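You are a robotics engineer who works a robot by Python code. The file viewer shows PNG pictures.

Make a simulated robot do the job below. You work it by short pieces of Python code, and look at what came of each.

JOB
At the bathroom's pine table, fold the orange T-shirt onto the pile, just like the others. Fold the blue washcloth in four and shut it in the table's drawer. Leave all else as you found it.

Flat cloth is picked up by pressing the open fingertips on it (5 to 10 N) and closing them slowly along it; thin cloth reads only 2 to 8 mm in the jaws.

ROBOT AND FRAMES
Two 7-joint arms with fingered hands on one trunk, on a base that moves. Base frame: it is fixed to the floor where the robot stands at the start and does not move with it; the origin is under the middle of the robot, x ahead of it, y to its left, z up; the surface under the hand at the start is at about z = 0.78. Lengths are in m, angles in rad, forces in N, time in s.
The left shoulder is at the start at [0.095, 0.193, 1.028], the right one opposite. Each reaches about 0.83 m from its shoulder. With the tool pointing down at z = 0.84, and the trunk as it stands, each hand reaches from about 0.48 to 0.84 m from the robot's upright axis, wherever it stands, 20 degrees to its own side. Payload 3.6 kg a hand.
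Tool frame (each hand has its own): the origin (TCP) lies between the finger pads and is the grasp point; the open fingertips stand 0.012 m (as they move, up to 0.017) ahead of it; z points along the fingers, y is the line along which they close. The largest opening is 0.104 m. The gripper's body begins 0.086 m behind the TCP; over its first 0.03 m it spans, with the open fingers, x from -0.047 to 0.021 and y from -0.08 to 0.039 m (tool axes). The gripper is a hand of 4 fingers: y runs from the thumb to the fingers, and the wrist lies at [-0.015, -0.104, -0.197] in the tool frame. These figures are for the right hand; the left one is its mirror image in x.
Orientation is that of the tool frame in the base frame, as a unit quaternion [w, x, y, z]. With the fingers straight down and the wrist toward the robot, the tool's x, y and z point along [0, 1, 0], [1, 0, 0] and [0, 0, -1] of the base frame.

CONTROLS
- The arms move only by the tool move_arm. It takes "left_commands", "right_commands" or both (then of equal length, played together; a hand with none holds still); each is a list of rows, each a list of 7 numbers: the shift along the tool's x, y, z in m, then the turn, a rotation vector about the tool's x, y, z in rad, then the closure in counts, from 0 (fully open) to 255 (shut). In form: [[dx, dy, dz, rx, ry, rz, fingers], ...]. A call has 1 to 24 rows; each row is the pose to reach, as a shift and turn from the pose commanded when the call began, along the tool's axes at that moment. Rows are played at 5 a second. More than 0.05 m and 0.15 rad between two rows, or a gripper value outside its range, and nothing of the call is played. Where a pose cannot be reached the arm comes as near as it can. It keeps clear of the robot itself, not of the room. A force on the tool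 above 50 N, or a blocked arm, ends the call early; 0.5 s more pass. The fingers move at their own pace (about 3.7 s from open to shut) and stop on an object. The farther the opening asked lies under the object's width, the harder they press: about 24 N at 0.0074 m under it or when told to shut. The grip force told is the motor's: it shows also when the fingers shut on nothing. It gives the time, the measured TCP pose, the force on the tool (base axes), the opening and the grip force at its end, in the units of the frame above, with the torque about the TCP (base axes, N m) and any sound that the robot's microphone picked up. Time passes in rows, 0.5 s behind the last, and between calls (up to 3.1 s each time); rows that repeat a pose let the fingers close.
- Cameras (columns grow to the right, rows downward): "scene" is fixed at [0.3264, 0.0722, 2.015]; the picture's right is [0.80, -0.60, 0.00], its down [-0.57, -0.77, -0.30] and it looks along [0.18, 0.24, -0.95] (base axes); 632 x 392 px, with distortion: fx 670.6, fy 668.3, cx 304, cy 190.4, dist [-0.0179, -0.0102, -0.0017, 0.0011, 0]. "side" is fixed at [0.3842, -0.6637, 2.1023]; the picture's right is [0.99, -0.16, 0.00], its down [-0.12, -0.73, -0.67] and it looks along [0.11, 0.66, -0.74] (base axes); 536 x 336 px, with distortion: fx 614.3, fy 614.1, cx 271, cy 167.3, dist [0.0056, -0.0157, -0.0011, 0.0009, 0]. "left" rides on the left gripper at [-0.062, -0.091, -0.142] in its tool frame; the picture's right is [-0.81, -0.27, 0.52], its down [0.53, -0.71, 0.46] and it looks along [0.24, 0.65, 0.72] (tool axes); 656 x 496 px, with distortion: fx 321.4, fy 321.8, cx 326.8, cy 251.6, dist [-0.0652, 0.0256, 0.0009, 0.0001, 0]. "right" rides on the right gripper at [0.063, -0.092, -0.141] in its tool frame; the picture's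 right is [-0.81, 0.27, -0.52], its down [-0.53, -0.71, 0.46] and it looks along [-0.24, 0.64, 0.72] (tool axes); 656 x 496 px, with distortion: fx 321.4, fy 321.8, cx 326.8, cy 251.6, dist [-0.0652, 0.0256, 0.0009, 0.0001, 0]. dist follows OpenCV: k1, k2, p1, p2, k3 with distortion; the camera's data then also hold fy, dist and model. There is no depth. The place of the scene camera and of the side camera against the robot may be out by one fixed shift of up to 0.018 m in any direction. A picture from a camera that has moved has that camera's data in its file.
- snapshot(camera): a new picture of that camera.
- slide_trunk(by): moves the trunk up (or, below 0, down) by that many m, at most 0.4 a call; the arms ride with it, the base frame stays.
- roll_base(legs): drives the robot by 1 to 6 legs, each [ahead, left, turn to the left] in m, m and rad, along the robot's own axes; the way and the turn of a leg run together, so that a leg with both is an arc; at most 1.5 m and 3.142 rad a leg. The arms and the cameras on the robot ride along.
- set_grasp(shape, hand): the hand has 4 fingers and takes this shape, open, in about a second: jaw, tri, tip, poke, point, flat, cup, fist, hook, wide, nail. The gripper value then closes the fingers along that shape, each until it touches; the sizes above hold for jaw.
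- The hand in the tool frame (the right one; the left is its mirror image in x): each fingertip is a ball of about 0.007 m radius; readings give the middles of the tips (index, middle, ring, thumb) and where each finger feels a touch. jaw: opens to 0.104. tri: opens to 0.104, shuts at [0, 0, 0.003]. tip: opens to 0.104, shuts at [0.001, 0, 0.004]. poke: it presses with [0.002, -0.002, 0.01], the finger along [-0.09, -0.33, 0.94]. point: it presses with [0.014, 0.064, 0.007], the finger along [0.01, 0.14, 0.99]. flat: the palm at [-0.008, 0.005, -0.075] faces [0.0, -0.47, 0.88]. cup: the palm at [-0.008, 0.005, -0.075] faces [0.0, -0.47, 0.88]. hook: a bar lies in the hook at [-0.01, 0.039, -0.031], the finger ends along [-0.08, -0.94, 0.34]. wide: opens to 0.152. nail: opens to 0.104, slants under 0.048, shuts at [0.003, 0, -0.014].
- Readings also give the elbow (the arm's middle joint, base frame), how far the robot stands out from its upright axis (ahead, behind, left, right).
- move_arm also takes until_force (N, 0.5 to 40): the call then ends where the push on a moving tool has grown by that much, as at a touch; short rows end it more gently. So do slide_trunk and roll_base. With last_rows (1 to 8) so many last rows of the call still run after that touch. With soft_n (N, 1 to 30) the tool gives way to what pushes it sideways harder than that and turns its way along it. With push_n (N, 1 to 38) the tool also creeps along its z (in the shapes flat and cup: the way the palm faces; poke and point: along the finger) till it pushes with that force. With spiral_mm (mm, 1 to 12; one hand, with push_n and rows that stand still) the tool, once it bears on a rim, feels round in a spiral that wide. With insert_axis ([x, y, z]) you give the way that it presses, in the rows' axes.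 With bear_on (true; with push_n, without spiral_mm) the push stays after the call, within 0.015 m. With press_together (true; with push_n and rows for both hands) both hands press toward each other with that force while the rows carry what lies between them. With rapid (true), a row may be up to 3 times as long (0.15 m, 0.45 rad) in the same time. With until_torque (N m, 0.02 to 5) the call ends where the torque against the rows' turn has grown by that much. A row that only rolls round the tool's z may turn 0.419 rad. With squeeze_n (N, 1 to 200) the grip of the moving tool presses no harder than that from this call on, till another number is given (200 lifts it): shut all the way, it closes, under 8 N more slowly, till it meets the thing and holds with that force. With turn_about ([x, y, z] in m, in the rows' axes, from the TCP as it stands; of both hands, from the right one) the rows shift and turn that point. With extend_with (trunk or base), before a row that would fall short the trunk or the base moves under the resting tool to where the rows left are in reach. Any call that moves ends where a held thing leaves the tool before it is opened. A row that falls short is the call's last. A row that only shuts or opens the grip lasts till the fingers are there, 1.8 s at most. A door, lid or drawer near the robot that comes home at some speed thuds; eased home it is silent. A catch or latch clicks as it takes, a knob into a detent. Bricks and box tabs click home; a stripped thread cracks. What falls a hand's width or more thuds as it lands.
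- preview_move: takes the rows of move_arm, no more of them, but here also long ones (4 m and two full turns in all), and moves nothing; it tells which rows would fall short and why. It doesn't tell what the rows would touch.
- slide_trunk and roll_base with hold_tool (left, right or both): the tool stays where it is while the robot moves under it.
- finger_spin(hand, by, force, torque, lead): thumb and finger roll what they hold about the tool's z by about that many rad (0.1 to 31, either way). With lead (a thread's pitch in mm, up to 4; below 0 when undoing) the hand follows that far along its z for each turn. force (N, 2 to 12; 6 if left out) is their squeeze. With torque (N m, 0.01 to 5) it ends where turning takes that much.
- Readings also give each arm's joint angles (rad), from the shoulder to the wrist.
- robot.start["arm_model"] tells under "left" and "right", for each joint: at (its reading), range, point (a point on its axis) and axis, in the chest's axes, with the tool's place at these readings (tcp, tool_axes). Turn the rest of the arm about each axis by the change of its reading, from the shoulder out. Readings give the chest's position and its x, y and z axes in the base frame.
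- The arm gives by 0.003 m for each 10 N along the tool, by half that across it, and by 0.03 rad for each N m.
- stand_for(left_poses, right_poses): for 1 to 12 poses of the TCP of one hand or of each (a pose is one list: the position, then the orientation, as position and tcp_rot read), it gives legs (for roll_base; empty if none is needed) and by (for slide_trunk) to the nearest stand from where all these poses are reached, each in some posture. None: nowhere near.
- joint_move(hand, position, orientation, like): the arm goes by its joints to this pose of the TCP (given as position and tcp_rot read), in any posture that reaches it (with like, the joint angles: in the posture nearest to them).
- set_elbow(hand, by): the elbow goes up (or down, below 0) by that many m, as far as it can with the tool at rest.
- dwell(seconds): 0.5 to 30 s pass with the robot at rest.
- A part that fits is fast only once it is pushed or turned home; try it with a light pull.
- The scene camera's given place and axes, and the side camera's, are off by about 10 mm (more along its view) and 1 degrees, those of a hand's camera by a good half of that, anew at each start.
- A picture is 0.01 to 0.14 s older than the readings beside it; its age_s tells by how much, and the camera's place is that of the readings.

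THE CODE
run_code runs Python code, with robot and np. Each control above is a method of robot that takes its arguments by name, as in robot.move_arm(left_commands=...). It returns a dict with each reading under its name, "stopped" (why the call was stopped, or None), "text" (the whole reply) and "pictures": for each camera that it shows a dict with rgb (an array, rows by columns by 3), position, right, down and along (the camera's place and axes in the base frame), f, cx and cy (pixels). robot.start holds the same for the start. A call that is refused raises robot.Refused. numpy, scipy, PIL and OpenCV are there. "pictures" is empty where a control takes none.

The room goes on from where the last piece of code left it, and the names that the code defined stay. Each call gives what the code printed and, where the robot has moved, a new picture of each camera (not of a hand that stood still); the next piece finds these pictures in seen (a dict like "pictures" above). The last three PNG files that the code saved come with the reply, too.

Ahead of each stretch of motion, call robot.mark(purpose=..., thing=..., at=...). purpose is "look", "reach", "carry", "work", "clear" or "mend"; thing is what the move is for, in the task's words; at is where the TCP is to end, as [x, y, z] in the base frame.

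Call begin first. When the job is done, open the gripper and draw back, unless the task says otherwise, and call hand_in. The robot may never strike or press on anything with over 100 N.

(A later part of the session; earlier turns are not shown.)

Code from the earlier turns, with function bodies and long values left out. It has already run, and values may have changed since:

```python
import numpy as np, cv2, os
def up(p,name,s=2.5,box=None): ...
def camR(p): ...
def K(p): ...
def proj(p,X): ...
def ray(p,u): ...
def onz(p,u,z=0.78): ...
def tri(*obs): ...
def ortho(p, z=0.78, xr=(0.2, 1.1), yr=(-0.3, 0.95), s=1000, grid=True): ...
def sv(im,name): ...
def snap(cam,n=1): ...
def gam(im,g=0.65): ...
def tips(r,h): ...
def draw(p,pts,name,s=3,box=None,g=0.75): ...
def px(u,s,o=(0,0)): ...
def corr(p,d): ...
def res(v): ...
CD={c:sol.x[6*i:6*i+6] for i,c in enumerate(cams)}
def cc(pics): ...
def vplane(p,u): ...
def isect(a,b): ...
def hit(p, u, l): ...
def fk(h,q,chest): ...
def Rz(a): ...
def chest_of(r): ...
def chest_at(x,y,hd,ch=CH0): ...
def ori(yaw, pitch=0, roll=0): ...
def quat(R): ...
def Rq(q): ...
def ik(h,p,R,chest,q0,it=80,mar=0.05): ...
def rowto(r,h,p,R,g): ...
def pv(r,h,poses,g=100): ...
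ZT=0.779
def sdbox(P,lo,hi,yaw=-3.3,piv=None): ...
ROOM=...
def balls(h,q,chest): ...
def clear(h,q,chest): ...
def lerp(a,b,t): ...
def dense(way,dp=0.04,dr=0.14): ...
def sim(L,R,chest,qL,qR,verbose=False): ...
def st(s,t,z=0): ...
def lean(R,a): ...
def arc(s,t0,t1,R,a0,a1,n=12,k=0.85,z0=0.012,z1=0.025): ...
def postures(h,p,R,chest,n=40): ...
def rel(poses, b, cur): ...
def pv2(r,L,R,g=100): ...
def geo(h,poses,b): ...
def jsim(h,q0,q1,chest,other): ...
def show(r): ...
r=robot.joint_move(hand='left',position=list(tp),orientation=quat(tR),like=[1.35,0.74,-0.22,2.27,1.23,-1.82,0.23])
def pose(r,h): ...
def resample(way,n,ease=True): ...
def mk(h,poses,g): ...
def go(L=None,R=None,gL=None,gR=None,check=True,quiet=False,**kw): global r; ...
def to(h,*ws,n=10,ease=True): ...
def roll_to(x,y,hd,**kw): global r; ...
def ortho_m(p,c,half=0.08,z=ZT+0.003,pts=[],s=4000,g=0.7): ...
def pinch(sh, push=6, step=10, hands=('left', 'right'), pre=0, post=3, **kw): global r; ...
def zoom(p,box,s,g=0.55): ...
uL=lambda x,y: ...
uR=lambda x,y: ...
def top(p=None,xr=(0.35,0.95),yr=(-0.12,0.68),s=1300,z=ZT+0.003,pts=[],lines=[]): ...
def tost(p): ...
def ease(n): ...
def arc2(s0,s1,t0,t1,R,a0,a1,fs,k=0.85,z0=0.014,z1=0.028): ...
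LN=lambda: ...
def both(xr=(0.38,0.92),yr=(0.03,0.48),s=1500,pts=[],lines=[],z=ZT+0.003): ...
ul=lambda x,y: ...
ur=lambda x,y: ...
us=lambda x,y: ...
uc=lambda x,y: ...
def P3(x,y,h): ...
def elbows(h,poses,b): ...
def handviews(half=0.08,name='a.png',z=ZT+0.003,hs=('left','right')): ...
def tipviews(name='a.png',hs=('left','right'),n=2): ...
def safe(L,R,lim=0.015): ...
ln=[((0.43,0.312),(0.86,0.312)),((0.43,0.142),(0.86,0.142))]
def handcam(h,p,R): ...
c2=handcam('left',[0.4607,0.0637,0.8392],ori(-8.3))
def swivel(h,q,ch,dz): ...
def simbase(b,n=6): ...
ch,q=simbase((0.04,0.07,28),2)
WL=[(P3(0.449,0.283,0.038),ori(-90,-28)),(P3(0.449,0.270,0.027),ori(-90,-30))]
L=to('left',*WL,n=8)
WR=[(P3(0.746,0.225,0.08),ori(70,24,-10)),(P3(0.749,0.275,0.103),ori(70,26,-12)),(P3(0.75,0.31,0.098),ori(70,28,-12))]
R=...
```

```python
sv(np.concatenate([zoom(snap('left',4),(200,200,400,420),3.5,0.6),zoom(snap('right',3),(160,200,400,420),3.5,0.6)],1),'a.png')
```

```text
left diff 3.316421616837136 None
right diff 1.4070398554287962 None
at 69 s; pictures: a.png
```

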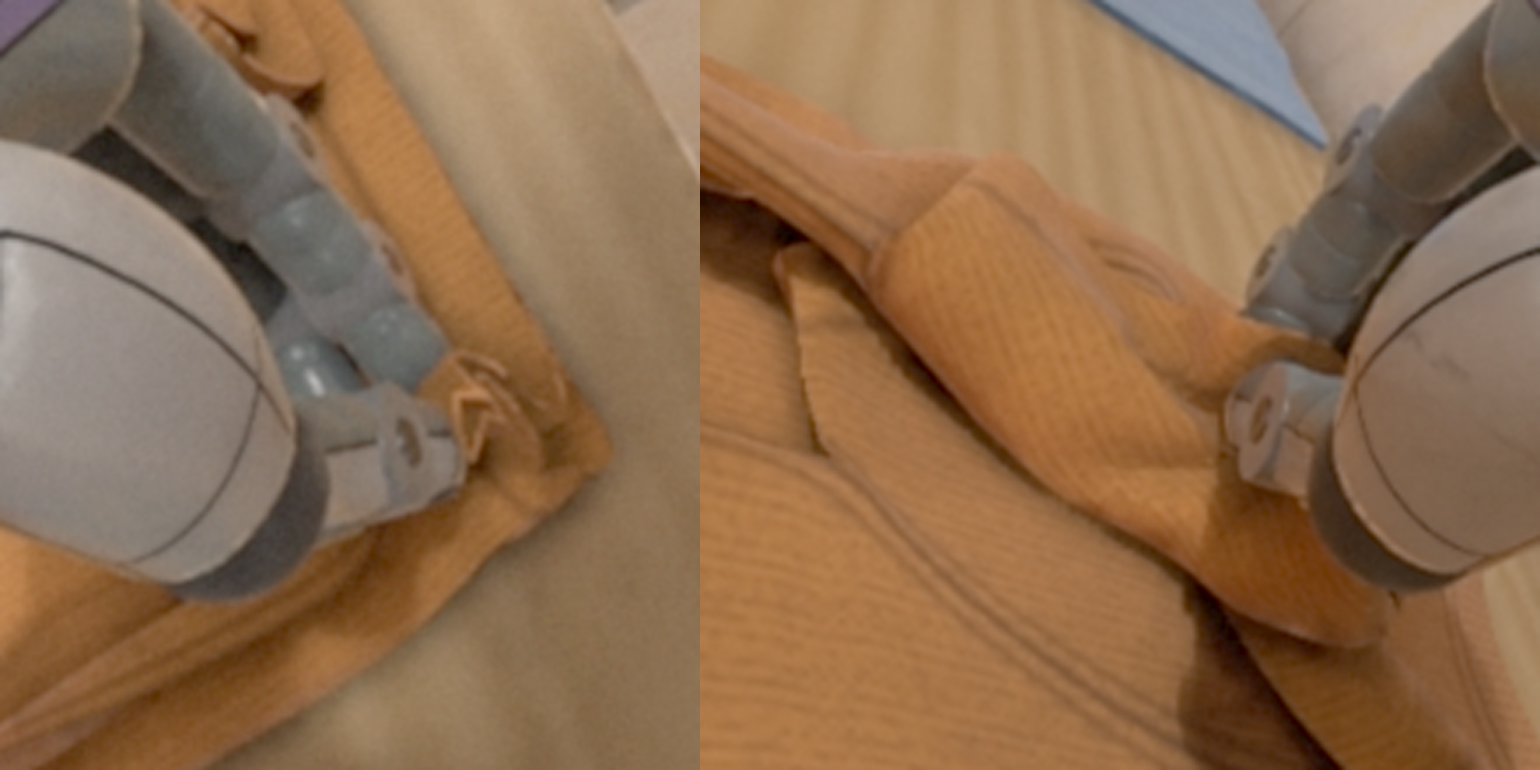

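```python
def tipway(spec):
    # spec rows: (x,y,h,R,counts,side) -> TCP pose so that the tip on that side (+1 fingers, -1 thumb) is at x,y,h
    W=[];g=[]
    for x,y,h,R,c,side in spec:
        half=0.0075+0.052*(255-c)/255*0.97
        W.append((P3(x,y,h)-R@np.array([0,side*half,0.003]),R)); g.append(c)
    return W,g
def interp_spec(keys,n):
    # keys: (t,x,y,h,yaw,pitch,roll,counts)
    k=np.array(keys,float); t=np.arange(1,n+1)
    return np.array([np.interp(t,k[:,0],k[:,j]) for j in range(1,8)]).T
def tw(keys,n,side): return tipway([(a[0],a[1],a[2],ori(a[3],a[4],a[5]),a[6],side) for a in interp_spec(keys,n)])
L,gL=tw([(0,0.449,0.278,0.028,-90,-30,0,255),(2,0.449,0.279,0.026,-90,-22,0,225),(7,0.45,0.277,0.021,-90,5,0,160),(11,0.452,0.248,0.019,-90,15,0,150),(14,0.455,0.215,0.02,-90,15,0,150),(17,0.455,0.205,0.06,-90,5,0,150)],17,-1)
R,gR=tw([(0,0.751,0.24,0.041,70,30,-6,255),(2,0.749,0.245,0.041,70,23,-7,225),(7,0.735,0.268,0.032,72,0,-10,160),(11,0.733,0.228,0.03,72,-12,-12,150),(14,0.735,0.185,0.03,72,-15,-14,150),(17,0.72,0.18,0.065,72,-15,-18,150)],17,1)
safe(L,R,0.02)
robot.mark(purpose='clear',thing='orange T-shirt: let go and brush the left side flat',at=list(R[-1][0]))
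go(L,R,gL,gR)
sv(both(xr=(0.38,0.92),yr=(0.08,0.42),s=1400,lines=ln),'a.png')
```

```text
{'errL': 0, 'errR': 0, 'room': (0.043, 'right wcab', 13), 'arms': np.float64(0.093)}
left [0.4542 0.1776 0.8438] yaw -90.0 z [ 0.01 -0.09 -1.  ] F [-0.2, 0.4, -0.1] gap 0.0418 grip 0.0 elb [0.262, 0.476, 0.932] q [1.84, 0.3, -1.11, 1.74, 1.74, -1.4, -0.71] clear 0.080 door
right [0.7107 0.1552 0.8533] yaw 72.0 z [ 0.22 -0.33 -0.92] F [0.6, -0.5, -0.5] gap 0.042 grip 0.1 elb [0.504, -0.117, 1.1451] q [2.76, 0.7, -2.32, 1.56, -1.38, 0.82, 2.99] clear 0.063 wcab
t 72.8 stopped None base [0.0471, 0.0693, 0.495] chest [0.1134, 0.104, 1.0411]
{"left joints allow a turn about the tool's z of": [2.443, -3.316], "right joints allow a turn about the tool's z of": [0.0, -1.396], 'stops so far': 1}
wall 38 s
at 73 s; pictures: scene, right, left, side, a.png
```

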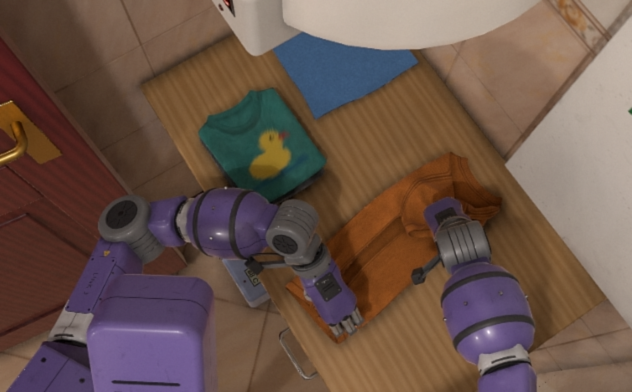

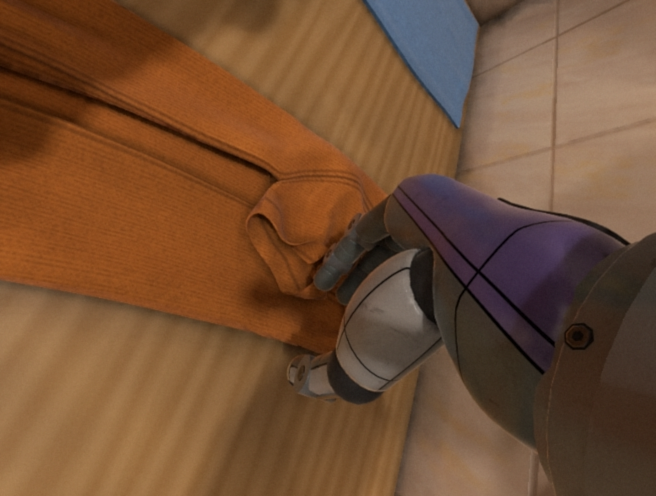

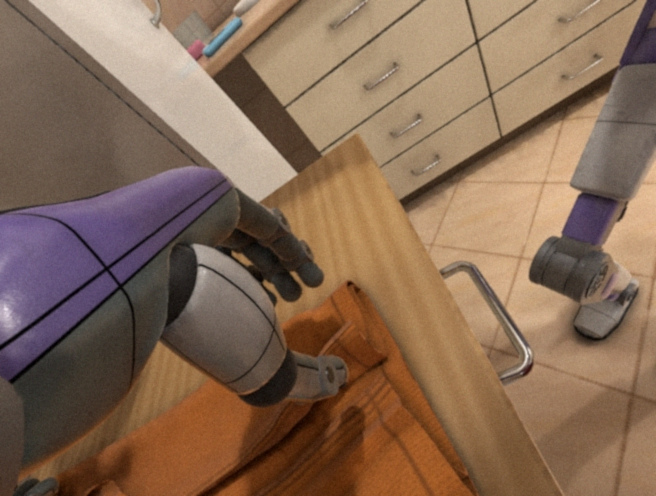

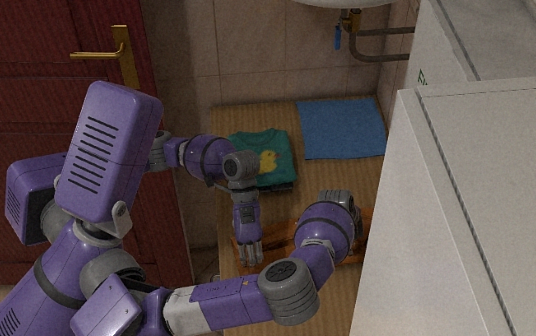

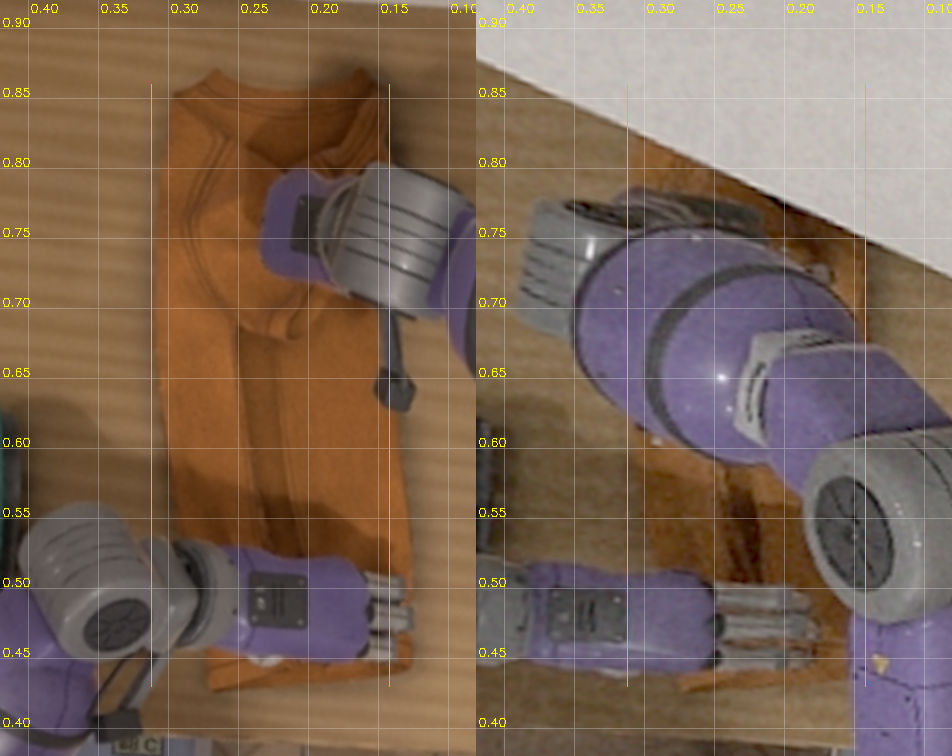

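```python
ch=chest_of(r)
oL=balls('left',r['left_joint angles'],ch)
for tp,tQ in[(P3(0.815,0.22,0.07),ori(55,4,-8)),(P3(0.76,0.24,0.12),ori(50,5,-8))]:
    o=[a for a in postures('right',tp,tQ,ch,30) if a[1][5]<0]
    a=min(o,key=lambda a:abs(a[0]-1.05)); print(a[1].round(2),a[2].round(2),a[3])
    jsim('right',r['right_joint angles'],a[1],ch,oL)
```

```text
[-0.82  2.52  1.37  1.02  1.64 -0.78 -0.09] [ 0.53 -0.07  1.05] (np.float64(-0.004782143438841285), 'wcab')
0.0 [0.71 0.16 0.85] z [ 0.22 -0.33 -0.92] elb [ 0.5  -0.12  1.15] wcab 0.063 other 0.094
0.12 [0.69 0.21 0.82] z [-0.03  0.21 -0.98] elb [ 0.51 -0.17  1.04] tall 0.031 other 0.111
0.25 [0.76 0.13 0.83] z [ 0.1   0.56 -0.82] elb [ 0.48 -0.23  0.98] tall -0.024 other 0.197
0.38 [ 0.85 -0.06  0.86] z [ 0.48  0.48 -0.74] elb [ 0.42 -0.29  0.98] tall -0.077 other 0.269
0.5 [ 0.88 -0.24  0.94] z [ 0.71  0.11 -0.69] elb [ 0.39 -0.32  1.04] tall -0.116 other 0.269
0.62 [ 0.9  -0.29  1.05] z [ 0.76 -0.2  -0.63] elb [ 0.39 -0.31  1.11] tall -0.124 other 0.269
0.75 [ 0.93 -0.19  1.1 ] z [ 0.71 -0.29 -0.64] elb [ 0.44 -0.24  1.15] tall -0.062 other 0.269
0.88 [0.93 0.01 1.01] z [ 0.55 -0.2  -0.81] elb [ 0.5  -0.16  1.13] wcab -0.072 other 0.263
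1.0 [0.81 0.22 0.85] z [ 0.15 -0.02 -0.99] elb [ 0.53 -0.07  1.05] wcab -0.005 other 0.164
[ 2.28  0.7  -1.5   1.35  1.25 -1.03  0.31] [ 0.53 -0.09  1.05] (np.float64(0.0444147086760807), 'wcab')
0.0 [0.71 0.16 0.85] z [ 0.22 -0.33 -0.92] elb [ 0.5  -0.12  1.15] wcab 0.063 other 0.094
0.12 [0.68 0.24 0.88] z [ 0.21  0.03 -0.98] elb [ 0.51 -0.11  1.13] wcab 0.064 other 0.083
0.25 [0.68 0.31 0.93] z [ 0.23  0.36 -0.9 ] elb [ 0.51 -0.11  1.12] wcab 0.068 other 0.081
0.38 [0.71 0.35 0.99] z [ 0.33  0.57 -0.75] elb [ 0.52 -0.1   1.11] wcab 0.073 other 0.08
0.5 [0.75 0.35 1.03] z [ 0.48  0.61 -0.63] elb [ 0.52 -0.1   1.1 ] wcab 0.064 other 0.081
0.62 [0.79 0.33 1.03] z [ 0.59  0.5  -0.64] elb [ 0.52 -0.1   1.09] wcab 0.048 other 0.094
0.75 [0.82 0.29 1.  ] z [ 0.58  0.31 -0.75] elb [ 0.53 -0.1   1.07] wcab 0.029 other 0.107
0.88 [0.81 0.26 0.95] z [ 0.42  0.13 -0.9 ] elb [ 0.53 -0.09  1.06] wcab 0.032 other 0.11
1.0 [0.76 0.24 0.9 ] z [ 0.16 -0.02 -0.99] elb [ 0.53 -0.09  1.05] wcab 0.044 other 0.104
at 73 s; pictures: none, as the robot has not moved
```

```python
for tp,tQ in[(P3(0.80,0.225,0.075),ori(30,25)),(P3(0.76,0.24,0.08),ori(30,22))]:
    o=[a for a in postures('right',tp,tQ,ch,40) if a[1][5]<0 and a[1][0]>1]
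    a=min(o,key=lambda a:abs(a[0]-1.06)); print(a[1].round(2),a[2].round(2),a[3]); 
    jsim('right',r['right_joint angles'],a[1],ch,oL)
```

```text
[ 2.18  0.83 -1.66  1.53  0.6  -0.74  1.17] [ 0.52 -0.13  1.02] (np.float64(0.050168020875288905), 'tall')
0.0 [0.71 0.16 0.85] z [ 0.22 -0.33 -0.92] elb [ 0.5  -0.12  1.15] wcab 0.063 other 0.094
0.12 [0.68 0.22 0.86] z [ 0.17 -0.05 -0.98] elb [ 0.51 -0.12  1.13] wcab 0.066 other 0.078
0.25 [0.67 0.28 0.88] z [ 0.14  0.23 -0.96] elb [ 0.51 -0.12  1.11] tall 0.069 other 0.068
0.38 [0.68 0.32 0.91] z [ 0.17  0.45 -0.88] elb [ 0.52 -0.12  1.1 ] tall 0.066 other 0.064
0.5 [0.7  0.33 0.94] z [ 0.25  0.58 -0.78] elb [ 0.52 -0.12  1.08] tall 0.063 other 0.07
0.62 [0.74 0.33 0.95] z [ 0.36  0.6  -0.71] elb [ 0.52 -0.12  1.07] tall 0.06 other 0.079
0.75 [0.78 0.3  0.94] z [ 0.45  0.53 -0.72] elb [ 0.52 -0.13  1.05] tall 0.057 other 0.094
0.88 [0.8  0.27 0.9 ] z [ 0.46  0.38 -0.8 ] elb [ 0.52 -0.13  1.04] tall 0.053 other 0.109
1.0 [0.8  0.22 0.85] z [ 0.37  0.21 -0.91] elb [ 0.52 -0.13  1.02] tall 0.05 other 0.109
[ 2.4   0.79 -1.93  1.66  0.66 -0.8   1.35] [ 0.52 -0.12  1.06] (np.float64(0.05817159851943493), 'tall')
0.0 [0.71 0.16 0.85] z [ 0.22 -0.33 -0.92] elb [ 0.5  -0.12  1.15] wcab 0.063 other 0.094
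0.12 [0.68 0.22 0.86] z [ 0.16 -0.06 -0.99] elb [ 0.51 -0.12  1.14] wcab 0.068 other 0.077
0.25 [0.66 0.27 0.88] z [ 0.13  0.21 -0.97] elb [ 0.51 -0.12  1.13] tall 0.07 other 0.064
0.38 [0.67 0.31 0.91] z [ 0.14  0.42 -0.9 ] elb [ 0.51 -0.12  1.12] tall 0.068 other 0.057
0.5 [0.69 0.33 0.93] z [ 0.21  0.55 -0.81] elb [ 0.52 -0.12  1.1 ] tall 0.066 other 0.058
0.62 [0.72 0.33 0.94] z [ 0.31  0.58 -0.75] elb [ 0.52 -0.12  1.09] tall 0.064 other 0.059
0.75 [0.75 0.31 0.93] z [ 0.39  0.52 -0.76] elb [ 0.52 -0.12  1.08] tall 0.062 other 0.067
0.88 [0.76 0.28 0.9 ] z [ 0.41  0.37 -0.83] elb [ 0.52 -0.12  1.07] tall 0.06 other 0.076
1.0 [0.76 0.24 0.86] z [ 0.32  0.19 -0.93] elb [ 0.52 -0.12  1.06] tall 0.058 other 0.078
at 73 s; pictures: none, as the robot has not moved
```

```python
tp=P3(0.81,0.225,0.07)
robot.mark(purpose='reach',thing='orange T-shirt, collar (to turn the shirt)',at=list(tp))
r=robot.joint_move(hand='right',position=list(tp),orientation=quat(ori(30,25)),like=[2.2,0.81,-1.68,1.5,0.6,-0.73,1.17]); show(r)
pr=snap('right',3); pl=snap('left',3)
a=top(corr(snap('scene'),CD['scene']),(0.38,0.92),(0.08,0.36),1600,z=ZT+0.008); b=top(corr(pr,CD['right']),(0.38,0.92),(0.08,0.36),1600,z=ZT+0.008); c=top(corr(pl,CD['left']),(0.38,0.92),(0.08,0.36),1600,z=ZT+0.008)
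sv(np.concatenate([a,b,c],1),'a.png')
```

```text
left [0.4545 0.1778 0.8441] yaw -90.0 z [ 0.01 -0.09 -1.  ] F [0.0, 0.0, 0.2] gap 0.0418 grip 0.0 elb [0.262, 0.478, 0.934] q [1.85, 0.3, -1.12, 1.74, 1.76, -1.38, -0.71] clear 0.078 door
right [0.81   0.2245 0.849 ] yaw 30.1 z [ 0.37  0.21 -0.91] F [0.0, 0.3, 0.3] gap 0.0421 grip 0.0 elb [0.523, -0.13, 1.01] q [2.13, 0.81, -1.6, 1.48, 0.61, -0.73, 1.1] clear 0.053 tall
t 76.0 stopped None base [0.0471, 0.0693, 0.495] chest [0.1133, 0.1039, 1.0406]
{'stops so far': 1}
right diff 1.3977306254917388 None
left diff 9.326919215512719 None
at 76 s; pictures: scene, right, side, a.png
```

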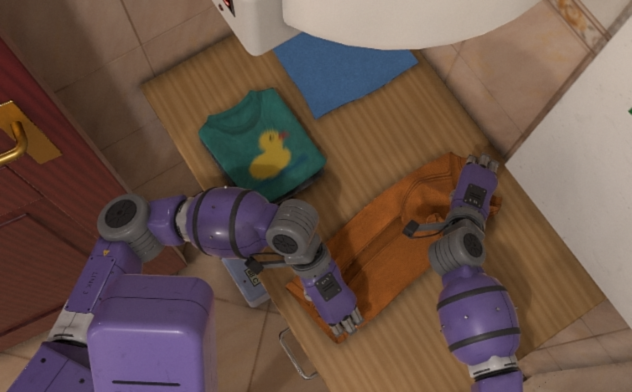

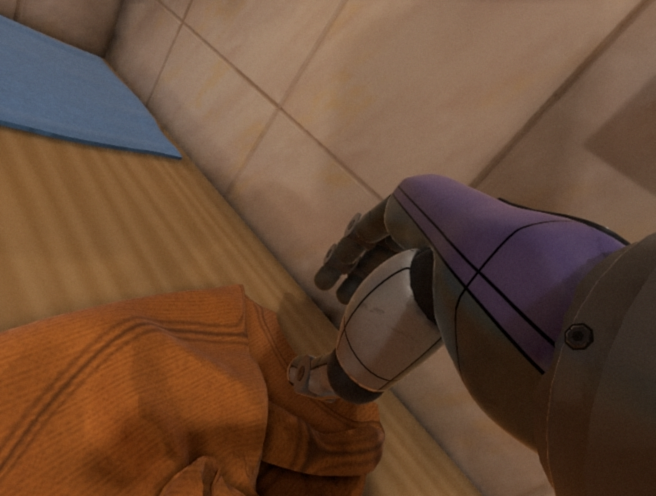

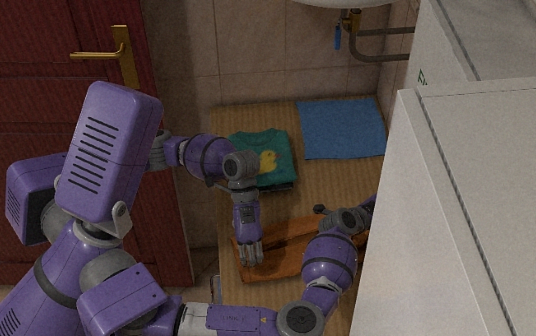

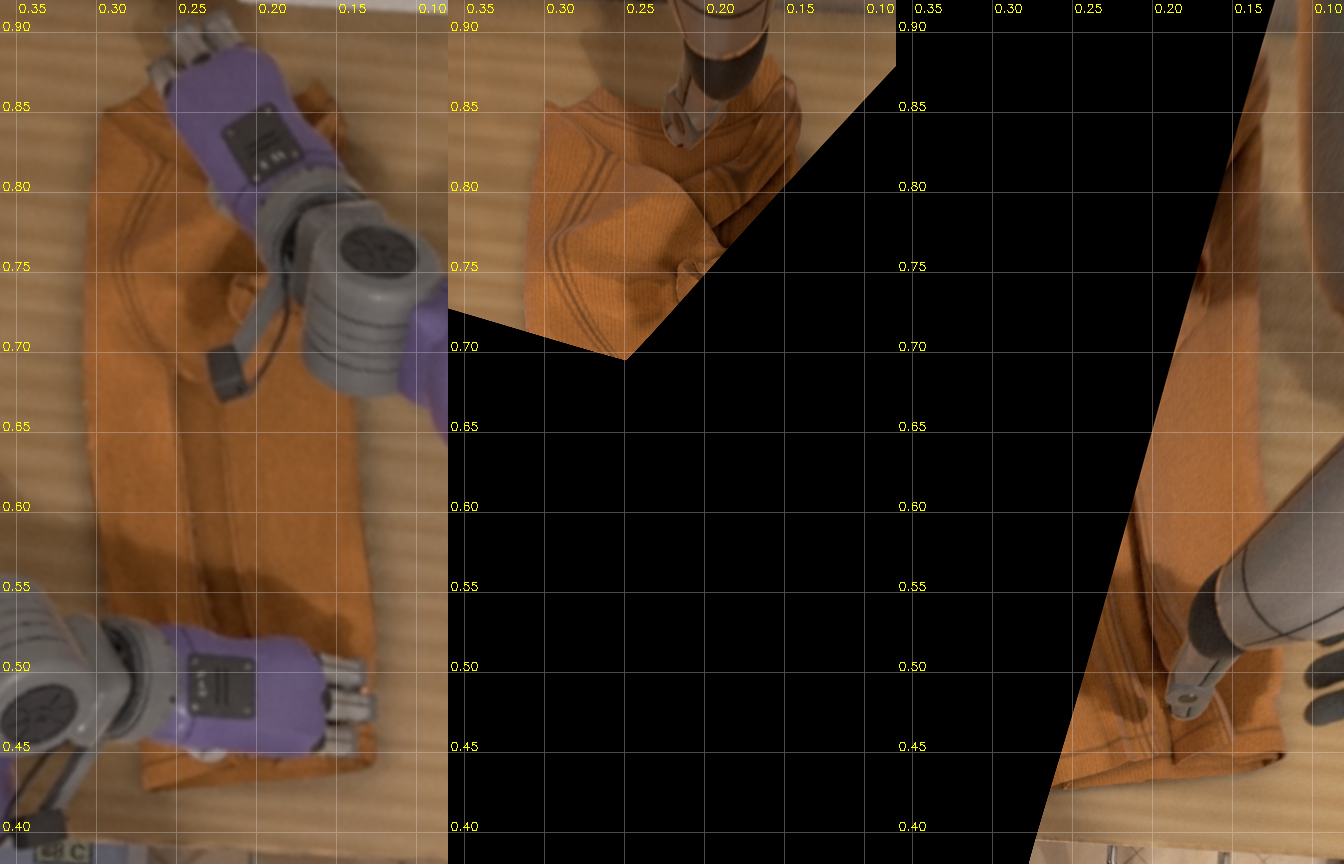

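```python
a0=np.array([0.465,0.203]); b0=np.array([0.832,0.217]); a1=np.array([0.553,0.338]); b1=np.array([0.585,-0.029])
def rigid(f):
    m=(a0+b0)/2*(1-f)+(a1+b1)/2*f; t0_=np.arctan2(*(b0-a0)[::-1]); t1_=np.arctan2(*(b1-a1)[::-1]); t=t0_+(t1_-t0_)*f
    hl=(np.linalg.norm(b0-a0)*(1-f)+np.linalg.norm(b1-a1)*f)/2+0.0015*min(1,4*f); d=hl*np.array([np.cos(t),np.sin(t)])
    return m-d,m+d
def thumbs(f,h):
    a,b=rigid(f)
    return tipway([(a[0],a[1],h,ori(-90+15*f,22),150,-1)])[0][0],tipway([(b[0],b[1],h,ori(30-35*f,25-9*f),150,-1)])[0][0]
sL_,sR_=thumbs(0,0.017)
L=to('left',sL_,n=6); R=to('right',(sR_[0]+[0,0,0.015],sR_[1]),sR_,n=6)
SL=[thumbs(f,0.017) for f in ease(20)]
safe(L+[s[0] for s in SL],R+[s[1] for s in SL],0.02); print(pv2(r,[s[0] for s in SL],[s[1] for s in SL],150))
robot.mark(purpose='reach',thing='orange T-shirt, both ends (to turn it)',at=list(sR_[0]))
go(L,R,quiet=True)
go([pose(r,'left')]*4,[pose(r,'right')]*4,push_n=3,check=False)
print(tips(r,'left')[3],tips(r,'right')[3])
```

```text
{'errL': 0, 'errR': np.float64(0.009), 'room': (0.01, 'right tall', 16), 'arms': np.float64(0.122)}
Traceback (most recent call last):
  File "code53", line 13, in <module>
    safe(L+[s[0] for s in SL],R+[s[1] for s in SL],0.02); print(pv2(r,[s[0] for s in SL],[s[1] for s in SL],150))
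    ~~~~^^^^^^^^^^^^^^^^^^^^^^^^^^^^^^^^^^^^^^^^^^^^^^^^
  File "code40", line 4, in safe
    if w['room'][0]<lim or w['arms']<0.01: raise RuntimeError('too close')
                                           ^^^^^^^^^^^^^^^^^^^^^^^^^^^^^^^
RuntimeError: too close
at 76 s; pictures: none, as the robot has not moved
```

```python
def thumbs(f,h,ym=-10,ye=-25,pm=25,pe=12):
    a,b=rigid(f); y=np.interp(f,[0,0.5,1],[30,ym,ye]); p=np.interp(f,[0,0.5,1],[25,pm,pe])
    return tipway([(a[0],a[1],h,ori(-90+15*f,22),150,-1)])[0][0],tipway([(b[0],b[1],h,ori(y,p),150,-1)])[0][0]
for par in[(-10,-25,25,12),(-25,-35,25,12),(-25,-45,25,15),(-15,-40,28,12),(0,-30,30,10)]:
    SL=[thumbs(f,0.017,*par) for f in ease(20)]
    w,ql,qr=sim(L+[s[0] for s in SL],R+[s[1] for s in SL],chest_of(r),r['left_joint angles'],r['right_joint angles']); print(par,w,qr.round(2),clear('left',ql,chest_of(r))[:2])
```

```text
(-10, -25, 25, 12) {'errL': 0, 'errR': 0, 'room': (np.float64(0.027), 'right tall', 17), 'arms': np.float64(0.122)} [ 1.93  1.37 -1.49  2.42  0.6  -1.82  1.91] (np.float64(0.061443085230456176), 'door')
(-25, -35, 25, 12) {'errL': 0, 'errR': 0, 'room': (np.float64(0.029), 'right tall', 18), 'arms': np.float64(0.122)} [ 2.01  1.29 -1.56  2.37  0.67 -1.96  2.07] (np.float64(0.061443085230456176), 'door')
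(-25, -45, 25, 15) {'errL': 0, 'errR': 0, 'room': (np.float64(0.029), 'right tall', 17), 'arms': np.float64(0.122)} [ 2.54  1.13 -2.19  2.32  0.88 -1.96  2.42] (np.float64(0.061443085230456176), 'door')
(-15, -40, 28, 12) {'errL': 0, 'errR': 0, 'room': (np.float64(0.029), 'right tall', 17), 'arms': np.float64(0.122)} [ 2.29  1.24 -1.87  2.34  0.78 -1.96  2.22] (np.float64(0.061443085230456176), 'door')
(0, -30, 30, 10) {'errL': 0, 'errR': 0, 'room': (np.float64(0.025), 'right tall', 14), 'arms': np.float64(0.122)} [ 1.9   1.34 -1.43  2.38  0.66 -1.88  1.96] (np.float64(0.061443085230456176), 'door')
at 76 s; pictures: none, as the robot has not moved
```

```python
def onx(p,u,x):
    d=ray(p,u)[0]; return p['position']+d*(x-p['position'][0])/d[0]
print('tall handle',onx(c2,(610,257),0.55))
SL=[thumbs(f,0.017,-12,-25,25,12) for f in ease(20)]
print(pv2(r,[s[0] for s in SL],[s[1] for s in SL],150))
robot.mark(purpose='reach',thing='orange T-shirt, both ends (to turn it)',at=list(sR_[0]))
go(L,R,quiet=True)
go([pose(r,'left')]*4,[pose(r,'right')]*4,push_n=3,check=False)
print(tips(r,'left')[3],tips(r,'right')[3])
```

```text
tall handle [ 0.55   -0.3121  0.253 ]
every row is in reach
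left [0.4653 0.176  0.8058] yaw -90.0 z [-0.   -0.37 -0.93] F [0.0, 0.3, 0.6] gap 0.0418 grip 0.0 elb [0.232, 0.473, 0.877] q [1.63, 0.33, -1.03, 1.62, 1.87, -1.3, -0.99] clear 0.063 table
right [0.8548 0.2304 0.8063] yaw 29.7 z [ 0.37  0.21 -0.91] F [0.3, 0.4, 0.1] gap 0.0421 grip 0.0 elb [0.527, -0.092, 0.988] q [2.05, 0.69, -1.59, 1.18, 0.64, -0.55, 1.02] clear 0.060 table
t 78.7 stopped None base [0.0471, 0.0693, 0.495] chest [0.1134, 0.1039, 1.0407]
{'left_mean force': [0.03, 0.4, 0.26], 'right_mean force': [0.13, 0.46, 0.21], "left joints allow a turn about the tool's z of": [2.269, -3.491], "right joints allow a turn about the tool's z of": [1.571, -0.175], 'stops so far': 1}
wall 7 s
[0.465  0.2015 0.7924] [0.8328 0.2182 0.7911]
at 79 s; pictures: scene, right, left, side
```

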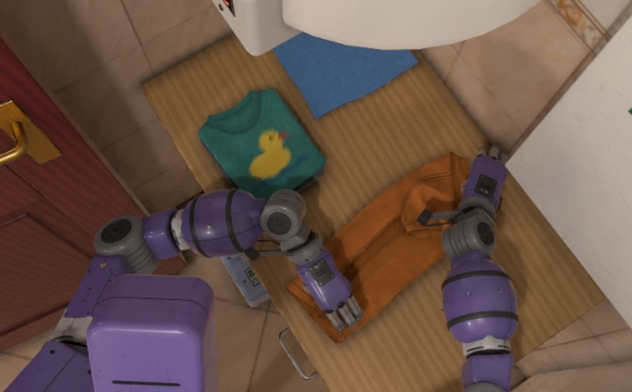

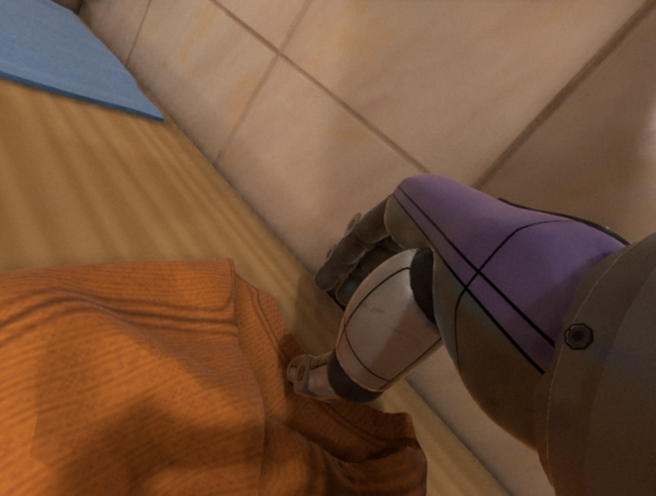

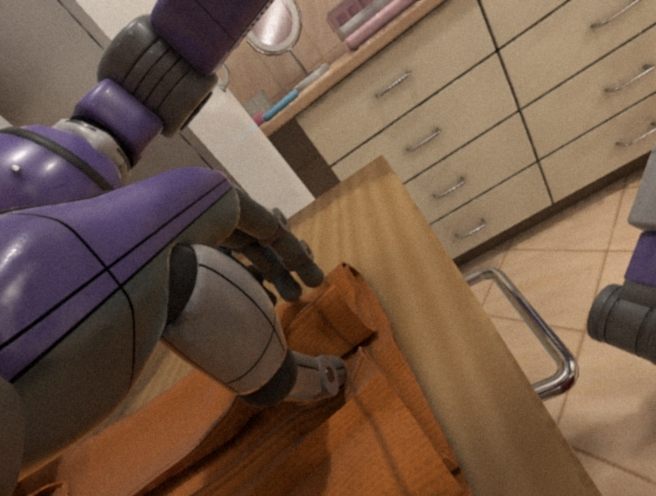

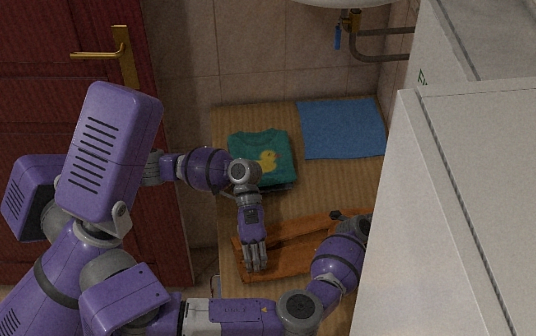

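```python
cl=corr(seen['left'],CD['left']); print('upper handle',onx(cl,(228,72),0.548))
ROOM['thandle']=lambda P:sdbox(P,[0.535,-0.37,0.85],[0.6,-0.30,1.2],0)
hL=tips(r,'left')[3][2]-ZT; hR=tips(r,'right')[3][2]-ZT
E=ease(20)
L=[pose(r,'left')]*3+[thumbs(f,hL,-12,-25,25,12)[0] for f in E]; R=[pose(r,'right')]*3+[thumbs(f,hR,-12,-25,25,12)[1] for f in E]
safe(L,R,0.015)
robot.mark(purpose='work',thing='orange T-shirt: slide it round, hem toward the pile',at=list(R[-1][0]))
go(L[:12],R[:12],push_n=3)
print(tips(r,'left')[3],tips(r,'right')[3],rigid(E[8]))
```

```text
upper handle [ 0.548  -0.6276  1.0126]
{'errL': 0, 'errR': 0, 'room': (0.027, 'right tall', 13), 'arms': np.float64(0.15)}
left [0.4656 0.2632 0.8024] yaw -83.4 z [ 0.05 -0.38 -0.93] F [-1.3, -4.4, 17.5] gap 0.0422 grip 0.1 elb [0.19, 0.509, 0.8769] q [1.59, 0.5, -0.92, 1.6, 1.93, -1.34, -1.08] clear 0.050 door
right [0.7938 0.0773 0.8027] yaw -7.1 z [ 0.43 -0.03 -0.9 ] F [2.5, 3.8, 15.8] gap 0.0432 grip 0.0 elb [0.5, -0.182, 0.969] q [1.88, 0.97, -1.43, 1.74, 0.27, -1.34, 1.58] clear 0.033 tall
t 81.6 stopped None base [0.0471, 0.0693, 0.495] chest [0.1114, 0.1033, 1.0408]
{'right_touch': [None, None, None, [0.0049, -0.0289, 0.0111]], "left joints allow a turn about the tool's z of": [2.269, -3.491], "right joints allow a turn about the tool's z of": [2.269, -1.047], 'stops so far': 1}
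wall 26 s
[0.461  0.2843 0.7903] [0.771  0.0808 0.79  ] (array([0.4638, 0.2948]), array([0.7635, 0.0765]))
at 82 s; pictures: scene, right, left, side
```

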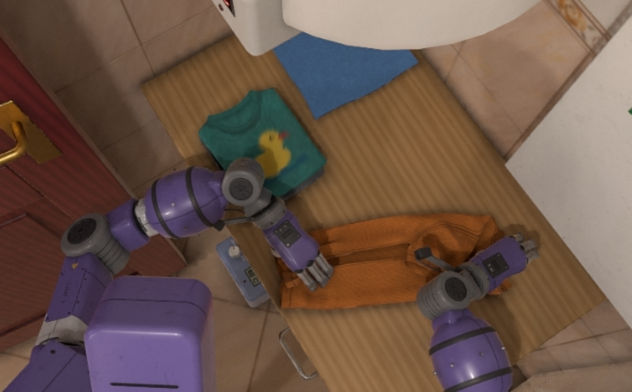

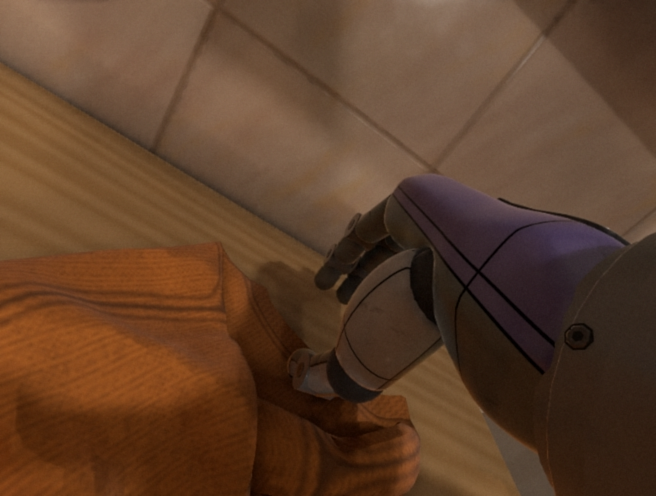

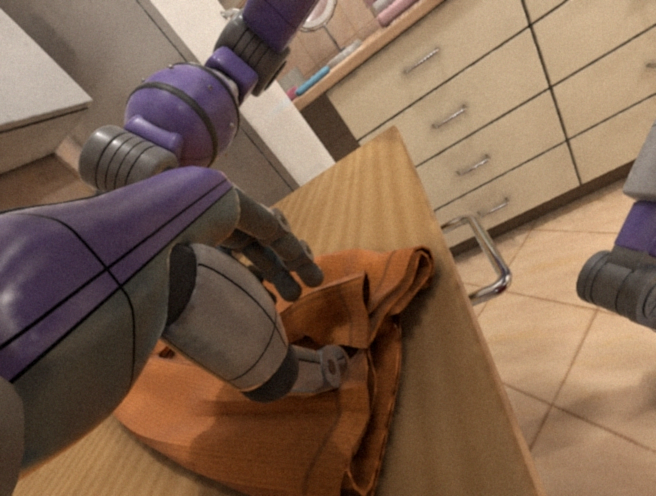

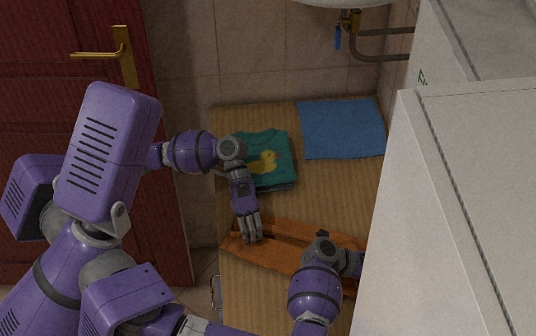

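```python
hL=tips(r,'left')[3][2]-ZT+0.003; hR=tips(r,'right')[3][2]-ZT+0.003
L=[thumbs(f,hL,-12,-25,25,12)[0] for f in E[8:]]; R=[thumbs(f,hR,-12,-25,25,12)[1] for f in E[8:]]
safe(L,R,0.015)
go(L,R)
print(tips(r,'left')[3],tips(r,'right')[3],rigid(1))
sv(top(corr(snap('scene'),CD['scene']),(0.36,0.76),(-0.12,0.68),1500),'a.png')
```

```text
{'errL': 0, 'errR': 0, 'room': (0.029, 'right thandle', 5), 'arms': np.float64(0.183)}
left [0.5589 0.3175 0.8033] yaw -75.1 z [ 0.09 -0.35 -0.93] F [-2.7, -0.2, 10.4] gap 0.0434 grip 0.0 elb [0.245, 0.481, 0.907] q [1.74, 0.32, -0.9, 1.11, 1.89, -1.41, -1.22] clear 0.061 table
right [ 0.6092 -0.0432  0.7991] yaw -24.7 z [ 0.18 -0.1  -0.98] F [2.0, 1.3, 6.3] gap 0.0424 grip 0.0 elb [0.438, -0.28, 0.997] q [1.81, 1.36, -1.38, 2.4, 0.57, -1.83, 1.89] clear 0.040 thandle
t 84.6 stopped None base [0.0471, 0.0693, 0.495] chest [0.1124, 0.1038, 1.0404]
{"left joints allow a turn about the tool's z of": [0.698, -4.014], "right joints allow a turn about the tool's z of": [1.047, -4.887], 'stops so far': 1}
wall 30 s
[0.5519 0.3418 0.7919] [ 0.5837 -0.0326  0.79  ] (array([0.5529, 0.3395]), array([ 0.5851, -0.0305]))
at 85 s; pictures: scene, right, left, side, a.png
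```

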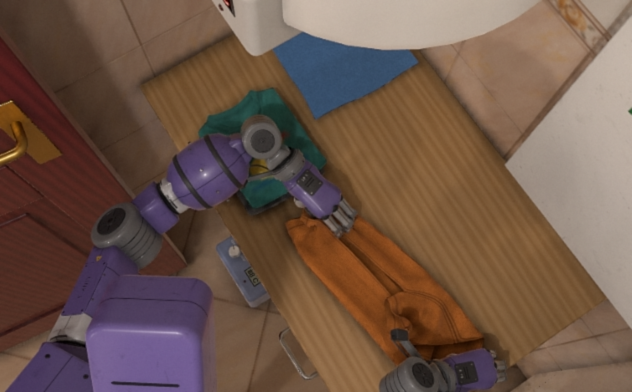

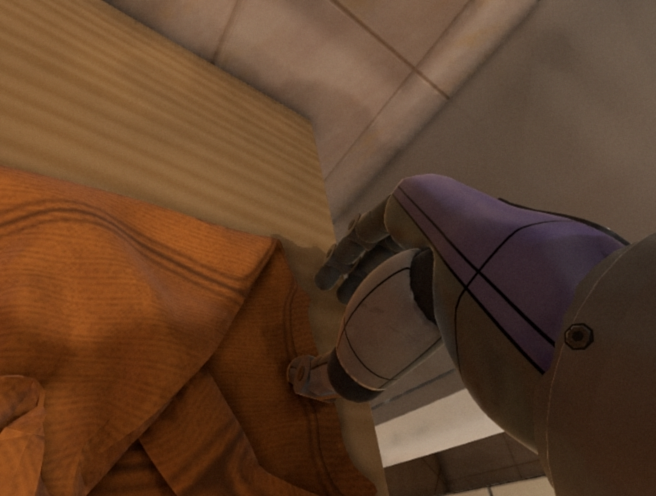

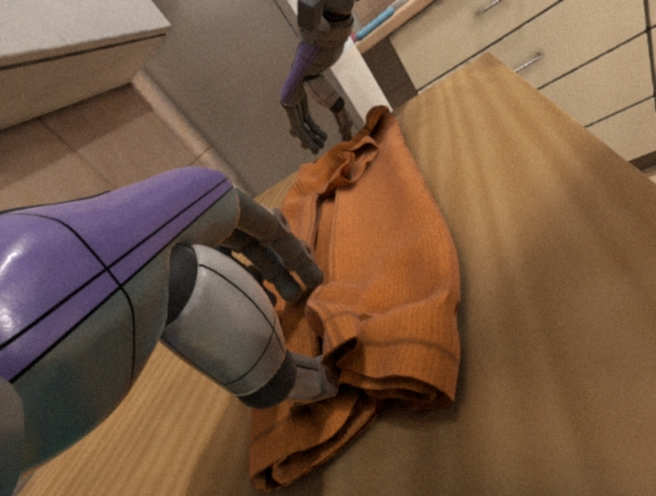

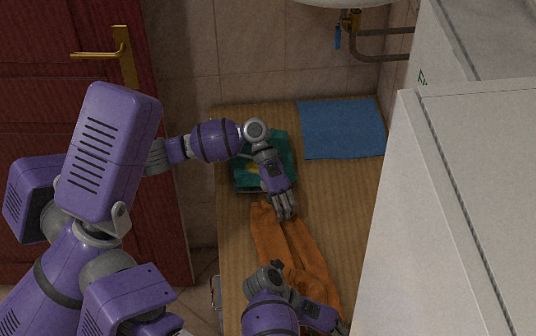

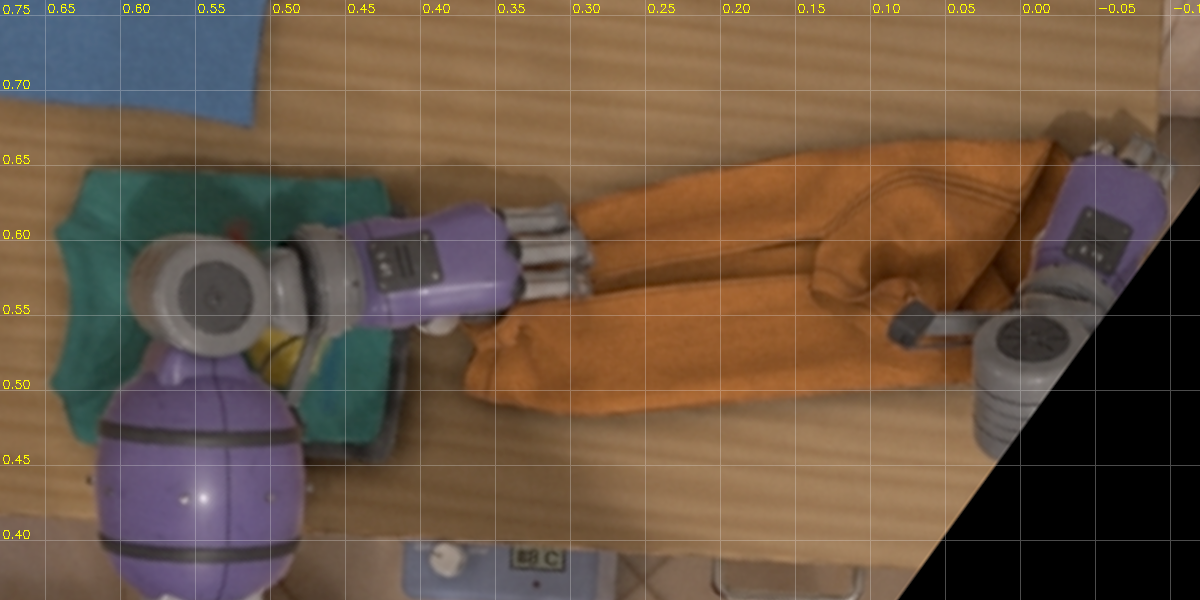

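```python
pl_,Ql=pose(r,'left'); pr_,Qr=pose(r,'right')
L=to('left',(pl_+[0,0,0.035],Ql),(P3(0.50,0.33,0.09),ori(-10,8)),(P3(0.47,0.355,0.075),ori(55,0)),n=24)
R=to('right',(pr_+[0,0,0.05],Qr),(P3(0.63,0.17,0.11),ori(35,8)),(P3(0.635,0.36,0.075),ori(105,0)),n=24)
safe(L,R,0.02)
robot.mark(purpose='reach',thing='orange T-shirt, hem corners',at=list(R[-1][0]))
go(L,R,140,140)
```

```text
{'errL': 0, 'errR': 0, 'room': (0.022, 'left door', 10), 'arms': np.float64(0.077)}
left [0.4707 0.3552 0.8477] yaw 55.2 z [ 0.   -0.01 -1.  ] F [0.1, 0.4, 0.0] gap 0.0464 grip 0.0 elb [0.24, 0.517, 0.992] q [2.06, 0.46, -1.36, 2.05, 0.9, -2.0, 1.85] clear 0.043 door
right [0.6364 0.3602 0.8492] yaw 105.1 z [-0. -0. -1.] F [0.2, -0.3, -0.2] gap 0.0468 grip 0.1 elb [0.519, 0.026, 1.002] q [2.09, 0.3, -1.22, 0.94, 1.74, -1.28, -0.78] clear 0.073 wcab
t 90.0 stopped None base [0.0471, 0.0693, 0.495] chest [0.1135, 0.1039, 1.04]
{"left joints allow a turn about the tool's z of": [4.538, -1.745], "right joints allow a turn about the tool's z of": [1.92, -0.349], 'stops so far': 1}
wall 28 s
at 90 s; pictures: scene, right, left, side
```

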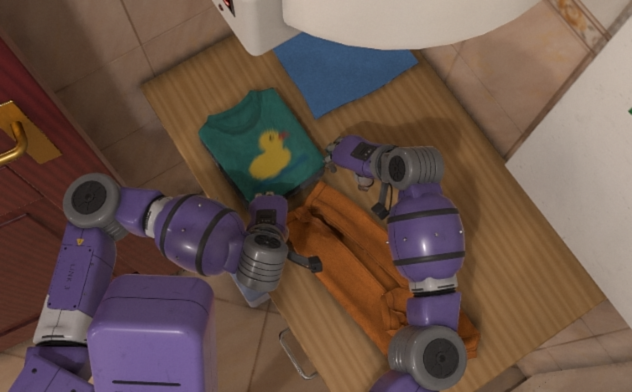

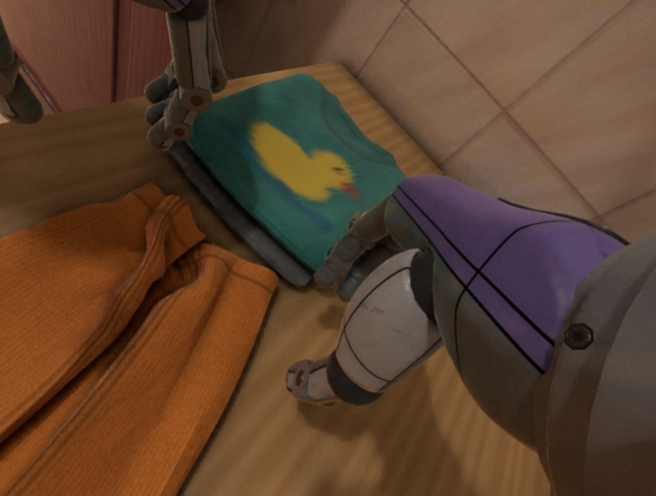

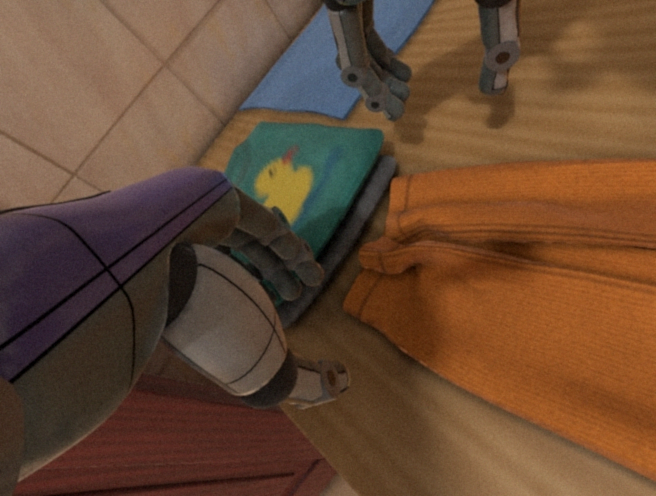

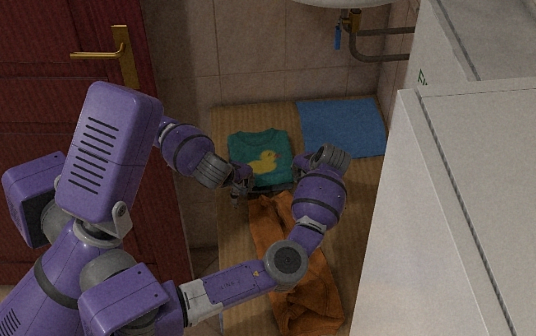

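```python
pr=snap('right',3); pl=snap('left',4); C=cc({'left':pl,'right':pr})
sv(np.concatenate([ortho_m(C[h],(0.55,0.33),0.12,ZT+0.008,s=3000,pts=np.r_[tips(r,'left'),tips(r,'right')]) for h in('left','right')],1),'a.png')
sv(top(corr(snap('side',4),CD['side']),(0.36,0.76),(-0.12,0.68),1500,z=ZT+0.008),'b.png')
```

```text
right diff 5.564851126081825 None
left diff 4.675820179320745 None
side diff 2.9991763651978203 None
at 90 s; pictures: a.png, b.png
```

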